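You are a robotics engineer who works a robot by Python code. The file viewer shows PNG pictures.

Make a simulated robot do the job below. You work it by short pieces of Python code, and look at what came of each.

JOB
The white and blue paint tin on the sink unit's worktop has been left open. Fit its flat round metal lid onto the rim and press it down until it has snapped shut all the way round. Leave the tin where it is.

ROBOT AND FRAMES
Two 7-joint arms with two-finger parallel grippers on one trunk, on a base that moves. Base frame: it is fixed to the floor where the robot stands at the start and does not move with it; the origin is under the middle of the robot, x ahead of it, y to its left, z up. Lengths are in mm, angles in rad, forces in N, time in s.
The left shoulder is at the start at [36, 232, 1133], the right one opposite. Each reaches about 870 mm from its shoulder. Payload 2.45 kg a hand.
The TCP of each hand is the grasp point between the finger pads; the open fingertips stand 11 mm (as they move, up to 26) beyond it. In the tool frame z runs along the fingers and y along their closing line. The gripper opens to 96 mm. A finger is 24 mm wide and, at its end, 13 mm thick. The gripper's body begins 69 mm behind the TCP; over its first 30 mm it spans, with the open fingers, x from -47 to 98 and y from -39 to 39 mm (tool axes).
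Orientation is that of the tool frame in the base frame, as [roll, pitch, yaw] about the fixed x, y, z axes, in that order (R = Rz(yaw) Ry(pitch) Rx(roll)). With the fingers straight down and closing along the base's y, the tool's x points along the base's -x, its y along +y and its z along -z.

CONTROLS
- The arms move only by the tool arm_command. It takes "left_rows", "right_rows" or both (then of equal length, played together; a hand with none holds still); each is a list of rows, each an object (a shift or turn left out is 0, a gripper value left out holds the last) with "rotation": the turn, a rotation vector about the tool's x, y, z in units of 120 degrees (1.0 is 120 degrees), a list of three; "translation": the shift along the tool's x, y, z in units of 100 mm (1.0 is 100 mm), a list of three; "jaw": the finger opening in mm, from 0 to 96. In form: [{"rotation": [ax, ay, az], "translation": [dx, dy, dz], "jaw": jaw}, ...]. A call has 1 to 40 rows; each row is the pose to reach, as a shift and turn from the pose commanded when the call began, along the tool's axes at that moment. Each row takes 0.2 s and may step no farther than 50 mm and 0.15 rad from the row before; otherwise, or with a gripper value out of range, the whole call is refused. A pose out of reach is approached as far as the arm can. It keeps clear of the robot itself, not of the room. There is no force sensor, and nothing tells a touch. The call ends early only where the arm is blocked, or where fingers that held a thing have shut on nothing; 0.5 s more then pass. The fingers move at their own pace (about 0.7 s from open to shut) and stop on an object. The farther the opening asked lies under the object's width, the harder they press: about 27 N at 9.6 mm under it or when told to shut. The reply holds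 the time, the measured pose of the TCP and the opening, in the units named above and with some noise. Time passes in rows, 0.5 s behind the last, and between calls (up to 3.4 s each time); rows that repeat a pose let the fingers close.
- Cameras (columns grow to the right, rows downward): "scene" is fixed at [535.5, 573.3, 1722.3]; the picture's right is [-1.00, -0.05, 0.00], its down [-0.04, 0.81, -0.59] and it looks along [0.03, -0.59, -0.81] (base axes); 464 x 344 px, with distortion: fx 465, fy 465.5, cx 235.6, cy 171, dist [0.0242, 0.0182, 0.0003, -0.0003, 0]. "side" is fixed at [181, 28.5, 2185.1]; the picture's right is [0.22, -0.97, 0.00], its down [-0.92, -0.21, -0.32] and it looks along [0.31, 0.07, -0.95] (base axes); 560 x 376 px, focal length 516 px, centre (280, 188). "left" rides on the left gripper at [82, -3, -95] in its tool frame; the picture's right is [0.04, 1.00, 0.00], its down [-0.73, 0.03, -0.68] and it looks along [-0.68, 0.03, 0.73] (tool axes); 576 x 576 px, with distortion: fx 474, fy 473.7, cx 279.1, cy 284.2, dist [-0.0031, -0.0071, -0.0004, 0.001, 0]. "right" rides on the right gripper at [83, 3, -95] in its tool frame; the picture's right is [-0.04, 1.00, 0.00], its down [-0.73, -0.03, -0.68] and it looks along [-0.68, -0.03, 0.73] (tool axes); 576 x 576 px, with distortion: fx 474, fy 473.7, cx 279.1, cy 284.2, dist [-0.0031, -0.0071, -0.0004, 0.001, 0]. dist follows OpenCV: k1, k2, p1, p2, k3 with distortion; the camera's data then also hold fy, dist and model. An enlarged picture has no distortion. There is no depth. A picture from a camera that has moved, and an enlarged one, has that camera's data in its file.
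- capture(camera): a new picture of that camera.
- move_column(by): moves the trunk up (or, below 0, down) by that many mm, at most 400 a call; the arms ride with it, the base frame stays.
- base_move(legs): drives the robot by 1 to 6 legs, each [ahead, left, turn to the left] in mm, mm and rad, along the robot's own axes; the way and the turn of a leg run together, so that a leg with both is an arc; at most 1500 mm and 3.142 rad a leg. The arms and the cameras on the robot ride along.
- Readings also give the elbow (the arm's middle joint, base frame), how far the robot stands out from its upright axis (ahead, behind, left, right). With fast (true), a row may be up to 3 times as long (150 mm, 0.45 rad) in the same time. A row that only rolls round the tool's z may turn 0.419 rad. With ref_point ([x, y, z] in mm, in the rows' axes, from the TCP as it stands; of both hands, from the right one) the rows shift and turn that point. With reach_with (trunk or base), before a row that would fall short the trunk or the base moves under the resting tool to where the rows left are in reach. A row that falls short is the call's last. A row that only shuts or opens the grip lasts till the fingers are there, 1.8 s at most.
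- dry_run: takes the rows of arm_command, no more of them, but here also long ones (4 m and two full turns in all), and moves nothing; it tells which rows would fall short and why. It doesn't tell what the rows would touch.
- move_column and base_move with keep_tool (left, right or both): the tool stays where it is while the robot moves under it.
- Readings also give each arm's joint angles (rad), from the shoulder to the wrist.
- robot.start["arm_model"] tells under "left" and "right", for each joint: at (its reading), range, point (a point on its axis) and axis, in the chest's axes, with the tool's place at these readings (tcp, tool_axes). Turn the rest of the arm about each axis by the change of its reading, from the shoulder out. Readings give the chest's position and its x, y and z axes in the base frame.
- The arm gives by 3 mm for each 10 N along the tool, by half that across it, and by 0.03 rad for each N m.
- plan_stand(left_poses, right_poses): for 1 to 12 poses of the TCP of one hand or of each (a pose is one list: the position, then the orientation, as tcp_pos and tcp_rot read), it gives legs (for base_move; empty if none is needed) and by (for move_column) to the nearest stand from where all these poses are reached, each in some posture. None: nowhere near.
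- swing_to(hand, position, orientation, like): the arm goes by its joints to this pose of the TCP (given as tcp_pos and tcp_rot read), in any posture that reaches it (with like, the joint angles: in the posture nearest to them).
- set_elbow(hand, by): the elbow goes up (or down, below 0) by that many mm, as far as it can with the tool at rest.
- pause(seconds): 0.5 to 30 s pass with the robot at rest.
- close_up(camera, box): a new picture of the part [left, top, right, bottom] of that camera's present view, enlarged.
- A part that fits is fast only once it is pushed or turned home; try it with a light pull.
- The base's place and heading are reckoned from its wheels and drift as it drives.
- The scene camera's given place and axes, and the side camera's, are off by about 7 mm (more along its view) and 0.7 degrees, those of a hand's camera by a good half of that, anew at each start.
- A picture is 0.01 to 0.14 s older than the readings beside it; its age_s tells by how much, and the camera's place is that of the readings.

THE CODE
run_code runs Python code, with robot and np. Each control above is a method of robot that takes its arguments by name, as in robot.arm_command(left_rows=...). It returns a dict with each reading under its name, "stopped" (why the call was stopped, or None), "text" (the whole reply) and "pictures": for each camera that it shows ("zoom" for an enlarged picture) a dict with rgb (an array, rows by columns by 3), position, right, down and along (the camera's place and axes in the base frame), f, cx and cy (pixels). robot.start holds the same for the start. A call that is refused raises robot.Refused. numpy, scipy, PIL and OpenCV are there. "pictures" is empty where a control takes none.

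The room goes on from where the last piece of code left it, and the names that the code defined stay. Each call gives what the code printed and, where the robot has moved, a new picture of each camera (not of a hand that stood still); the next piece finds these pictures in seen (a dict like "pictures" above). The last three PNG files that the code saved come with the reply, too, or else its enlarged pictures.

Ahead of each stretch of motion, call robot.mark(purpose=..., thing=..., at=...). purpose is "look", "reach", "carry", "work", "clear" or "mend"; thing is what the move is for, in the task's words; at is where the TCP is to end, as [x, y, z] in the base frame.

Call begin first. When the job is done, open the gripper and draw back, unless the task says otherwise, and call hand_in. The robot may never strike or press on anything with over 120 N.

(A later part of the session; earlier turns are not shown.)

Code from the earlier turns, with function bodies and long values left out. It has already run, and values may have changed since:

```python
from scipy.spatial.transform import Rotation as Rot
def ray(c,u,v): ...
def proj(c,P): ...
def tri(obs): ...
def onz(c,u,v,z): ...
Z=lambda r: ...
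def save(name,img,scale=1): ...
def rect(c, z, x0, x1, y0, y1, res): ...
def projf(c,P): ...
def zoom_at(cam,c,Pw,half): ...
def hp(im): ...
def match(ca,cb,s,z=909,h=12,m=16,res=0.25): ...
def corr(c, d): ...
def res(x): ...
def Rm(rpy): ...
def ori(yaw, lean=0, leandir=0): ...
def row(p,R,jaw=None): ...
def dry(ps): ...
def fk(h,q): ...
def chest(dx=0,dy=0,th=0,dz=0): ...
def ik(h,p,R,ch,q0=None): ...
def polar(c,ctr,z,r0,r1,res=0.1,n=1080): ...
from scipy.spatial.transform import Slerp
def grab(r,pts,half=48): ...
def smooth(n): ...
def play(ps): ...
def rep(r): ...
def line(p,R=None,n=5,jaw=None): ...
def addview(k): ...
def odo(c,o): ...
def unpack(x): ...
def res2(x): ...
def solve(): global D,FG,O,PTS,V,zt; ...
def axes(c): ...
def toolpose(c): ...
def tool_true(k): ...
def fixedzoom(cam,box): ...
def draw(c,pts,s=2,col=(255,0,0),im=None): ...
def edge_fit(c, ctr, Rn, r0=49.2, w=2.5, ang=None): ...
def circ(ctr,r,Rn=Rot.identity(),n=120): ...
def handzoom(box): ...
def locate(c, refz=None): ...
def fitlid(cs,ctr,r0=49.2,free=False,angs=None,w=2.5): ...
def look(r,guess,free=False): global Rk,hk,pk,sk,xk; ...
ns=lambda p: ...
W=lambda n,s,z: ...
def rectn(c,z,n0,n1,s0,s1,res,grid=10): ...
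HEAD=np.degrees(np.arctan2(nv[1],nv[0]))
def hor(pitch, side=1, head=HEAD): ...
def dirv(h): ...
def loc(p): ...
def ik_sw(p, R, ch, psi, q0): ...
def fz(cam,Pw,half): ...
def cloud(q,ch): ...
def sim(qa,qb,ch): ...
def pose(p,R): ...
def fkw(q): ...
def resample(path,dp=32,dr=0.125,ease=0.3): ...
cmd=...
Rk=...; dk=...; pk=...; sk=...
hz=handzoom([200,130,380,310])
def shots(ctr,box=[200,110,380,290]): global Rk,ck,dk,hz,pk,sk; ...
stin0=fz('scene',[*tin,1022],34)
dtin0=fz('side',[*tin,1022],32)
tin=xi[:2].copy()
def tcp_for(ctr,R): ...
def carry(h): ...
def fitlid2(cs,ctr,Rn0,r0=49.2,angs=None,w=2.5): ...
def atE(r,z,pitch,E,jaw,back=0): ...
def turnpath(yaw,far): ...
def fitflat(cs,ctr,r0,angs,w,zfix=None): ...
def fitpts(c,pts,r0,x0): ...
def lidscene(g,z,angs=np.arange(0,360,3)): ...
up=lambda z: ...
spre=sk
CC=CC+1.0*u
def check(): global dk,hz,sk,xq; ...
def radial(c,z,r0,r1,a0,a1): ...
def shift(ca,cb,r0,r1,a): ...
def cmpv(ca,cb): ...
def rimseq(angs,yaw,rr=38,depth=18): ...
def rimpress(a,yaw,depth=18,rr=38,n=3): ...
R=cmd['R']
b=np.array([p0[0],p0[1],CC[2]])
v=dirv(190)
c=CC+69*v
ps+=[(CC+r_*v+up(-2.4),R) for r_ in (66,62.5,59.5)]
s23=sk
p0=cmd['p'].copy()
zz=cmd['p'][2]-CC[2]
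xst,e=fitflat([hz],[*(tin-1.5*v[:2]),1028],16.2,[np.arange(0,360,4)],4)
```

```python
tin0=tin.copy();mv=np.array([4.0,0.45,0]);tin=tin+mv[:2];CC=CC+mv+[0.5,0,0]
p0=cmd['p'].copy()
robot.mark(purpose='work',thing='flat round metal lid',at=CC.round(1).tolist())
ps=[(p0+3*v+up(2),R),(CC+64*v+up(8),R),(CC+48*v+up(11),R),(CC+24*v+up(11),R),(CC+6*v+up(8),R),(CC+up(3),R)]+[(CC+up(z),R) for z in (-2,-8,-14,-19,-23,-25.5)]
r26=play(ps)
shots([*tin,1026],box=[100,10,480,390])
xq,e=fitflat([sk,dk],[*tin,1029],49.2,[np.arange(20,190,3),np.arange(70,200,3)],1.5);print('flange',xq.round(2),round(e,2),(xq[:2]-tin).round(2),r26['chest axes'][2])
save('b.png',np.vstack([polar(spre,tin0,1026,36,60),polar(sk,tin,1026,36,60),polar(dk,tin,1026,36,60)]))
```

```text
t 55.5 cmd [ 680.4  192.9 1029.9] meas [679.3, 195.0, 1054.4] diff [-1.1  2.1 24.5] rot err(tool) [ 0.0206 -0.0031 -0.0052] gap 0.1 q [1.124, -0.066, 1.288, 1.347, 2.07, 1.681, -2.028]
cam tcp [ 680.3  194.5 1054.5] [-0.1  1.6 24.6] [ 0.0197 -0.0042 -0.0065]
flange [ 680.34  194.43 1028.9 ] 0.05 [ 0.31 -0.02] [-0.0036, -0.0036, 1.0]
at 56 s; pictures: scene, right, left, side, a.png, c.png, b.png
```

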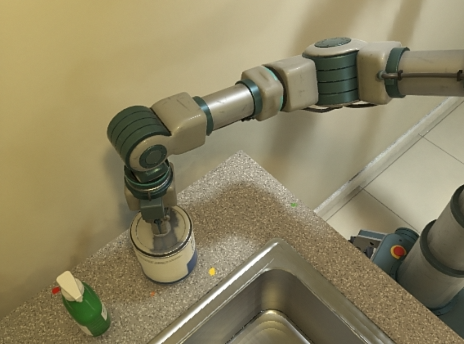

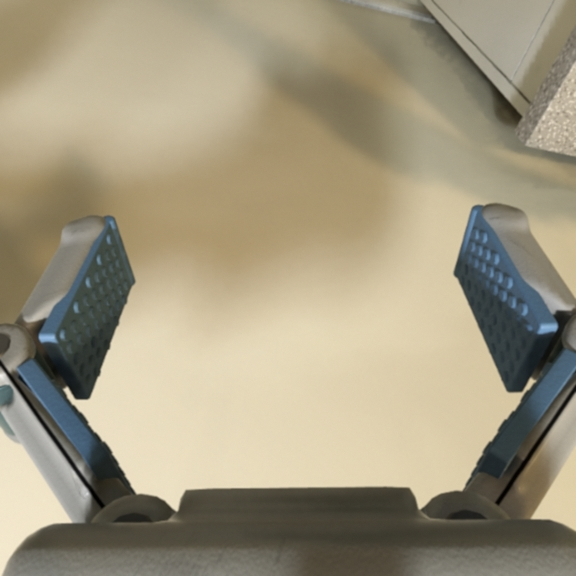

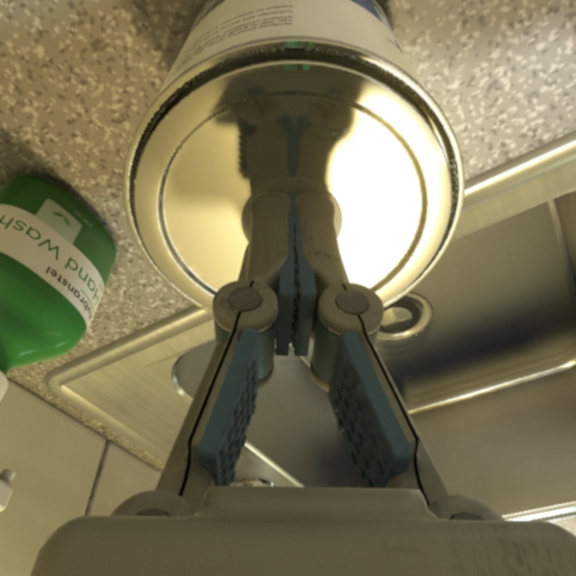

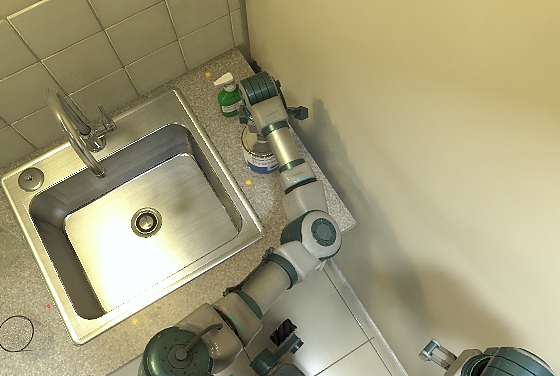

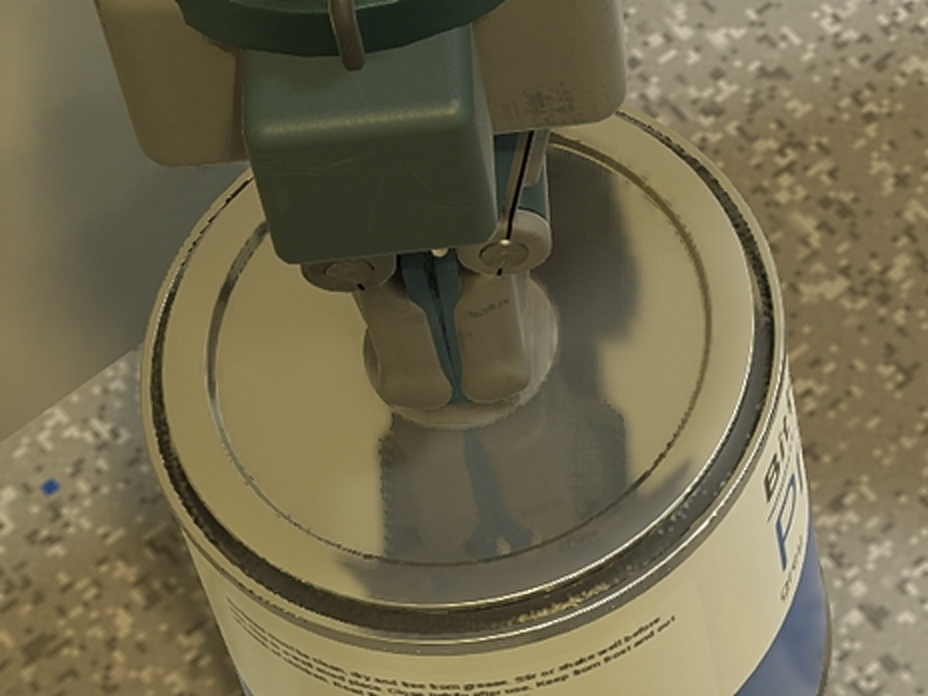

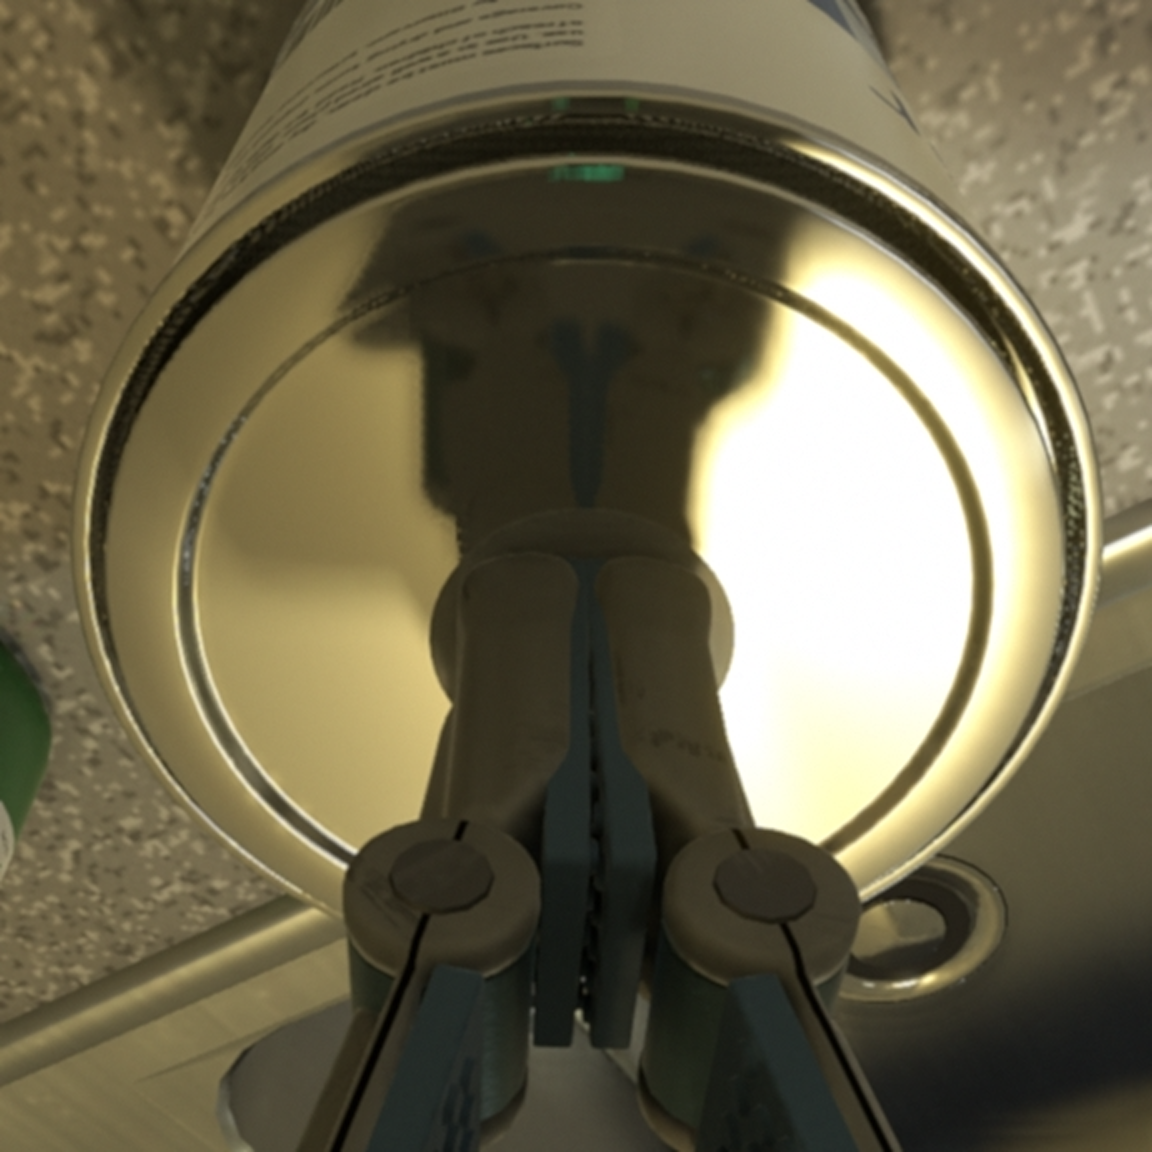

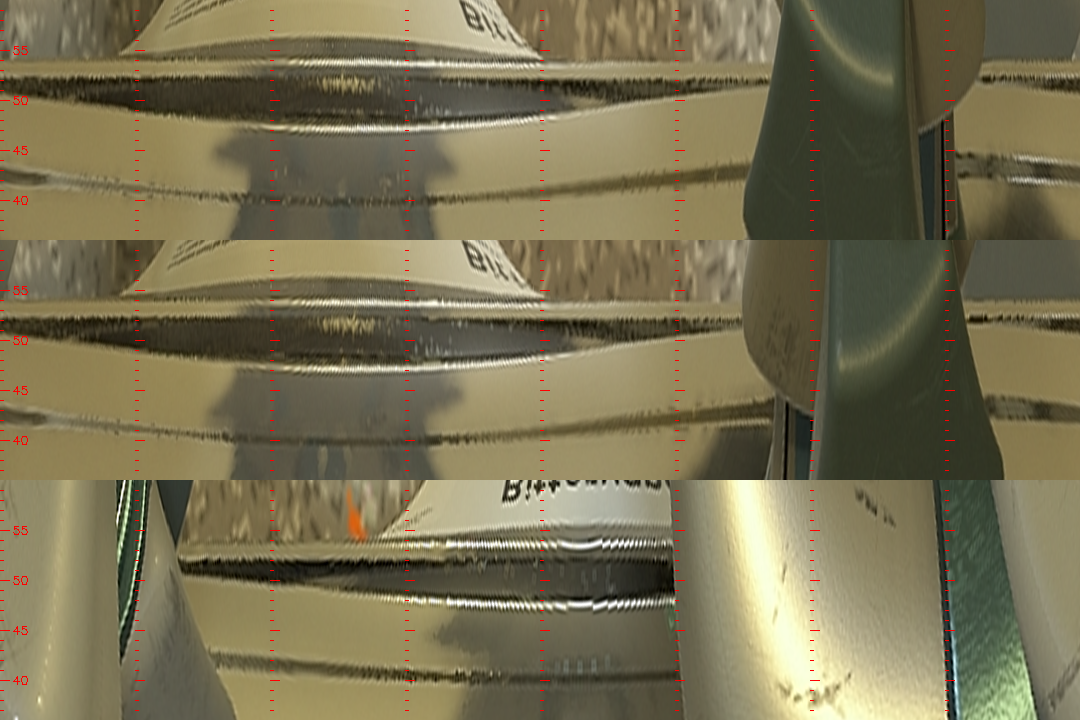

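```python
seq=[(HEAD+120,95),(HEAD+180,90),(HEAD+240,85),(HEAD+300,85),(HEAD,90)]
ps=[(CC+up(7),R)]
for a,y in seq: ps+=rimseq([a],y,depth=13)
t=dry(ps);print(t);assert t.startswith('every')
for i,(a,y) in enumerate(seq):
    r27=rimpress(a,y,depth=18)
    if r27['stopped']: break
    hz=handzoom([0,0,576,576]);ck=robot.capture(camera='left')['pictures']['left'];pk,Rk=toolpose(ck)
    xst,e=fitflat([hz],[*tin,1028.3],16.2,[np.arange(0,360,4)],3,zfix=1028.3);print(round(a),'sticker',(xst[:2]-tin).round(1),round(e,2),pk.round(1))
    if abs(r27['left_tcp_pos'][2]-1054.6)>3.5: break
shots([*tin,1026],box=[0,0,400,400])
save('b.png',np.vstack([polar(spre,tin0,1026,36,60),polar(sk,tin,1026,36,60),polar(dk,tin,1026,36,60)]))
```

```text
every row is in reach
t 57.6 cmd [ 643.8  203.  1037.4] meas [643.4, 202.3, 1053.5] diff [-0.4 -0.7 16.1] rot err(tool) [ 0.0216 -0.006   0.0025] gap 0.1 q [1.079, -0.138, 1.283, 1.548, 2.084, 1.731, -2.227]
165 sticker [ 0.4 -0.4] 0.04 [ 644.6  202.8 1055.9]
t 59.7 cmd [ 653.3  166.3 1037.4] meas [651.7, 167.7, 1054.6] diff [-1.6  1.4 17.2] rot err(tool) [ 0.0156 -0.007   0.0013] gap 0.1 q [1.087, -0.18, 1.255, 1.499, 2.073, 1.721, -2.224]
225 sticker [-1.  0.] 0.1 [ 651.8  168.6 1055.2]
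t 62.0 cmd [ 689.9  156.1 1037.4] meas [689.5, 158.1, 1055.1] diff [-0.4  2.  17.7] rot err(tool) [ 0.0196 -0.003  -0.001 ] gap 0.1 q [1.124, -0.103, 1.243, 1.311, 2.086, 1.684, -2.208]
285 sticker [0.6 2.4] 0.32 [ 691.2  157.2 1056. ]
t 64.1 cmd [ 717.   182.8 1037.4] meas [715.8, 185.4, 1055.0] diff [-1.2  2.6 17.6] rot err(tool) [ 0.0166 -0.008  -0.002 ] gap 0.1 q [1.154, 0.016, 1.255, 1.147, 2.089, 1.655, -2.18]
345 sticker [-0.4  1.1] 0.05 [ 716.9  186.4 1056.7]
t 66.4 cmd [ 707.5  219.6 1037.4] meas [707.1, 221.5, 1055.3] diff [-0.4  1.9 17.9] rot err(tool) [ 0.0156 -0.006   0.0003] gap 0.1 q [1.143, 0.051, 1.283, 1.201, 2.089, 1.667, -2.18]
45 sticker [-0.5  0.4] 0.17 [ 707.5  222.3 1055.3]
cam tcp [ 707.5  222.3 1055.3] [ 0.1  2.7 17.9] [ 0.0162 -0.0039 -0.0013]
at 66 s; pictures: scene, left, side, a.png, c.png, b.png
```

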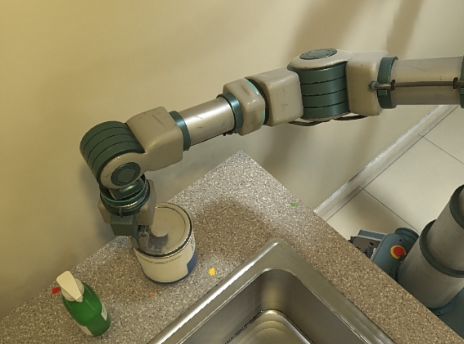

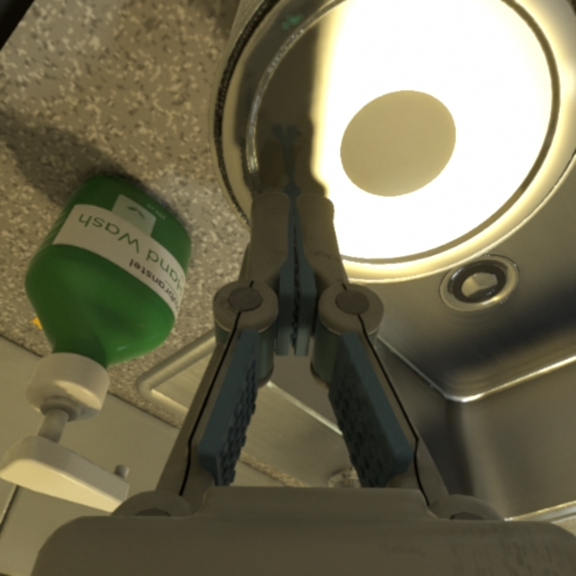

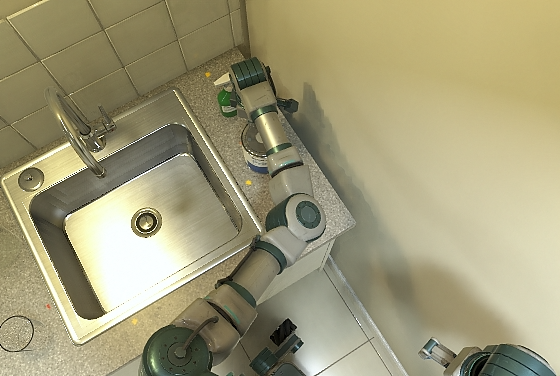

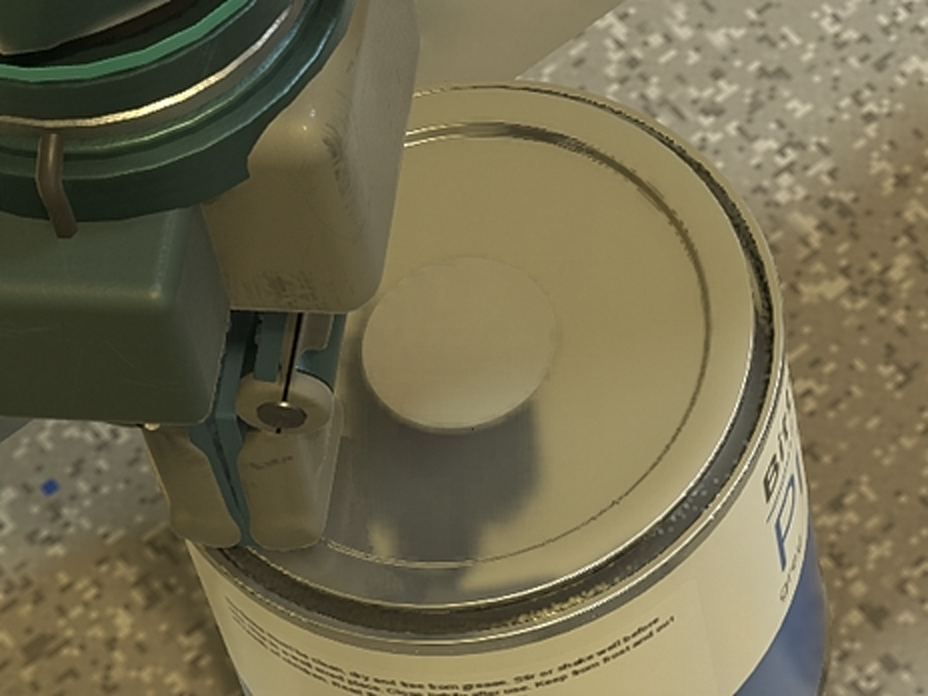

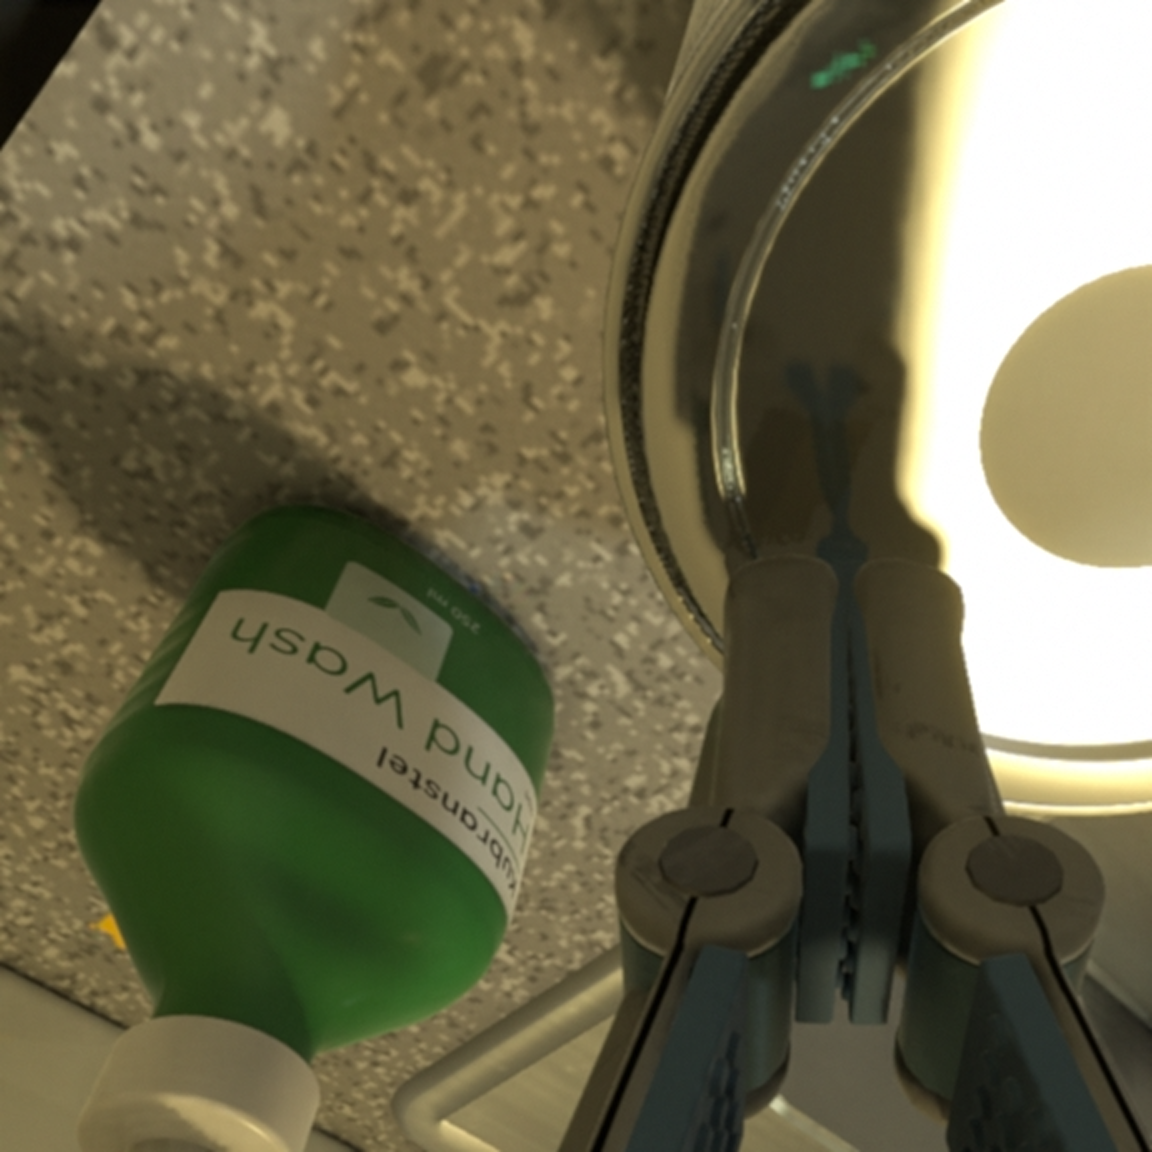

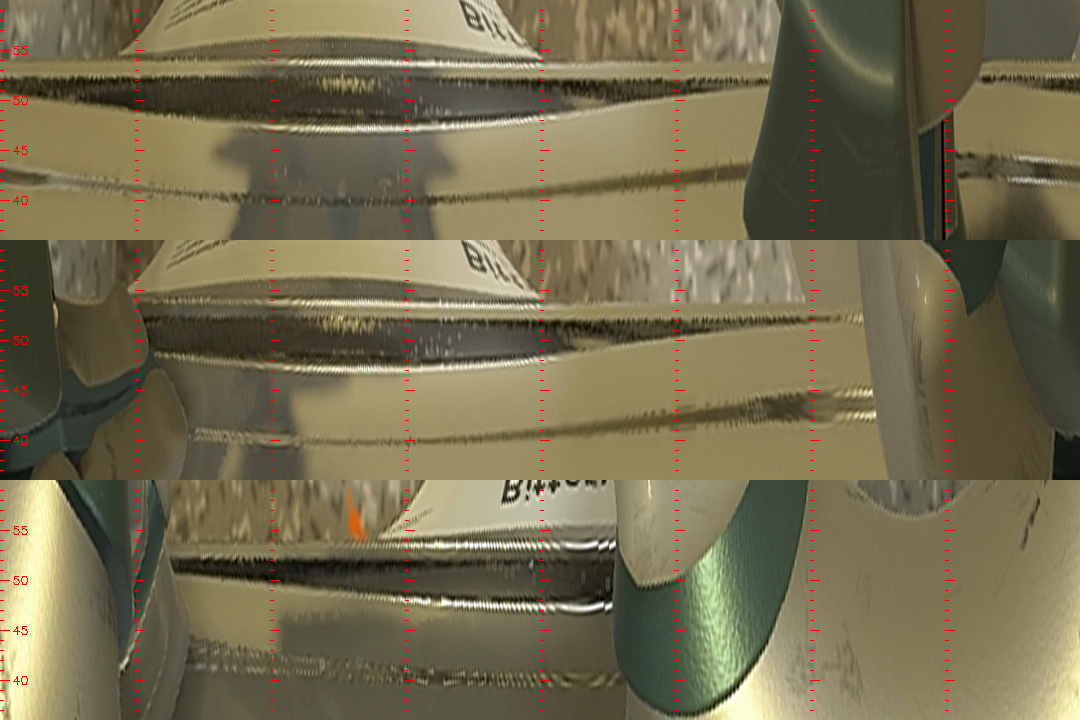

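```python
p0=cmd['p'].copy();R=cmd['R'];b=np.array([p0[0],p0[1],CC[2]])
for pe,Re in [(np.array([560,150,1150.]),ori(100,35,15)),(np.array([590,200,1150.]),ori(100,30,10)),(np.array([630,260,1160.]),ori(95,15,10))]:
    sl=Slerp([0,1],Rot.concatenate([R,Re]))
    path=[(b+up(8),R)]+[(np.array([*(b+(pe-b)*f)[:2],b[2]+(pe[2]-b[2])*g]),sl(f)) for f,g in ((0.06,0.35),(0.3,0.68),(0.65,0.9),(1,1))]
    ps=resample(path,dp=30,dr=0.1,ease=0.6)
    ps=[(p,R_,0 if p[2]<CC[2]+12 else min(96,20+ (i-2)*22)) for i,(p,R_) in enumerate(ps)]
    t=dry(ps);print(t,[j for _,_,j in ps])
    if t.startswith('every'):
        robot.mark(purpose='clear',thing='flat round metal lid',at=pe.tolist())
        r28=play(ps);break
shots([*tin,1026],box=[0,0,300,300])
xs2,e,m=fitlid2([sk,dk],[*tin,1028],[0,0],r0=16.15,w=2);print('sticker',xs2.round(3),e)
xf2,e,m=fitlid2([sk,dk],[*tin,1029.5],[0,0],w=1.0);print('flange',xf2.round(3),e)
save('c.png',np.vstack([polar(stin0,tin0,1026,36,60),polar(sk,tin,1026,36,60),polar(dtin0,tin0,1026,36,60),polar(dk,tin,1026,36,60)]))
```

```text
left hand would fall short: row 11 (row 11: the arm would meet the robot's body; short by 4.0 mm and 0.017 rad; another posture of the arm reaches the last pose; with reach_with the robot looks for a place from which the rows are in reach) [0, 0, 20, 42, 64, 86, 96, 96, 96, 96, 96]
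every row is in reach [0, 0, 20, 42, 64, 86, 96, 96, 96, 96]
t 69.3 cmd [ 590.  200. 1150.] meas [590.6, 200.6, 1149.7] diff [ 0.6  0.6 -0.3] rot err(tool) [-0.      0.0007 -0.0007] gap 95.6 q [0.827, -0.333, 0.972, 2.222, 2.416, 1.78, -2.213]
cam tcp [ 590.4  200.2 1151.9] [0.4 0.2 1.9] [ 0.0026 -0.0002 -0.0026]
sticker [ 680.559  194.149 1028.087   -0.005   -0.006] 0.04829060907912286
flange [ 681.068  193.794 1028.489   -0.012   -0.031] 0.23509415358316588
at 69 s; pictures: scene, right, left, side, a.png, b.png, c.png
```

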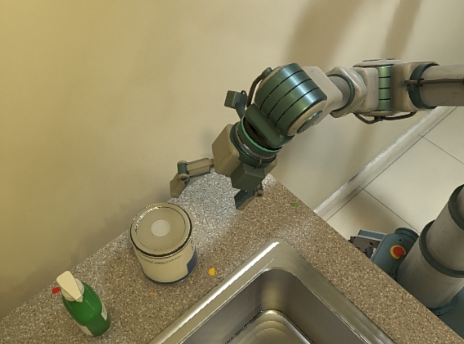

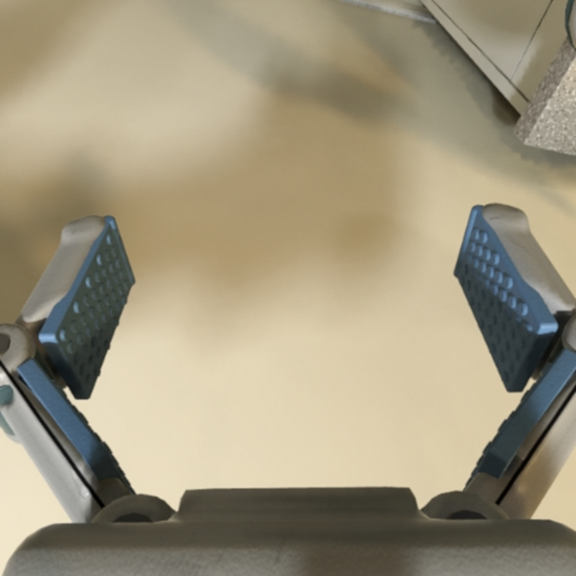

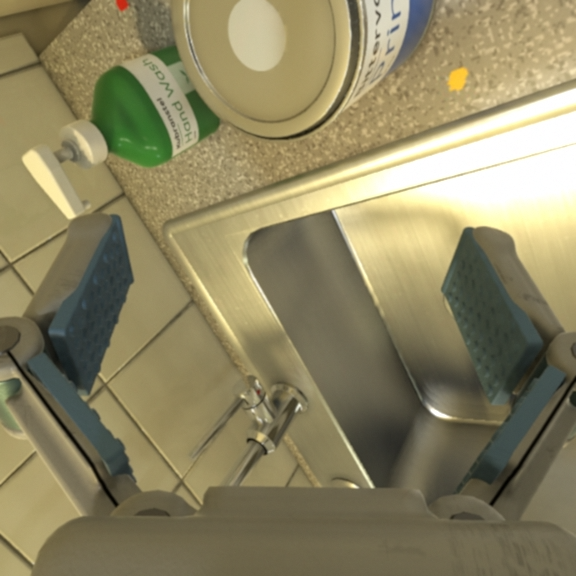

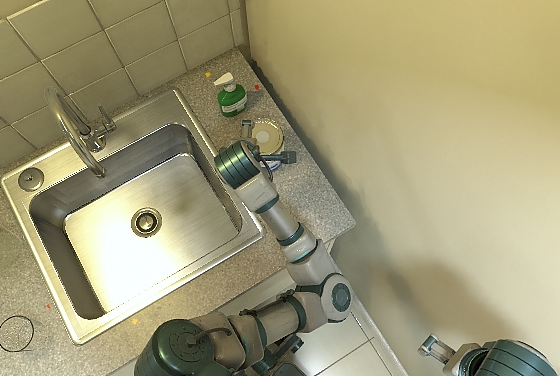

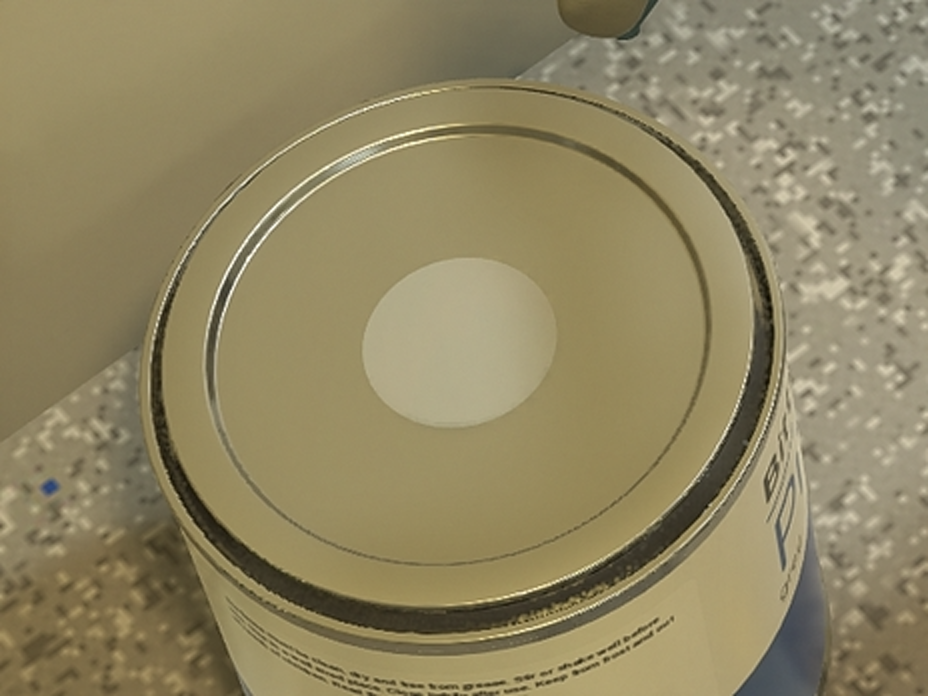

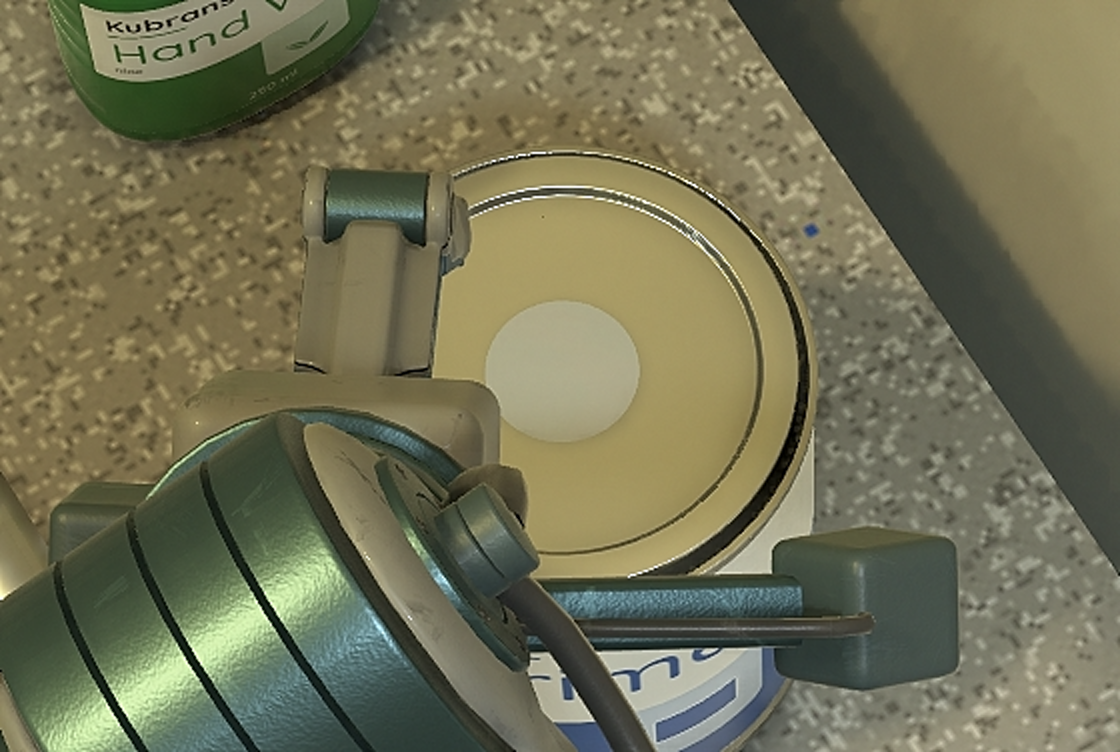

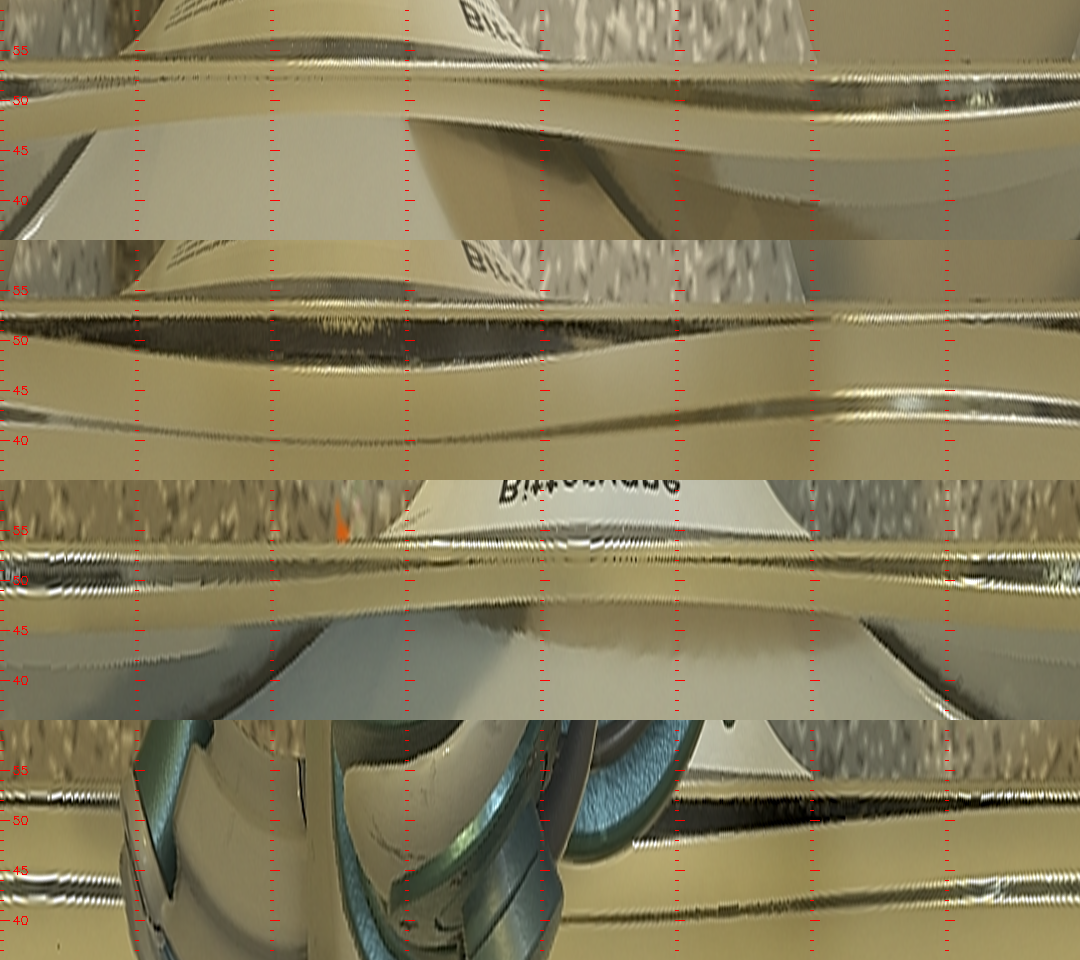

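Request:
hand_in()

```text
Handed in.
```

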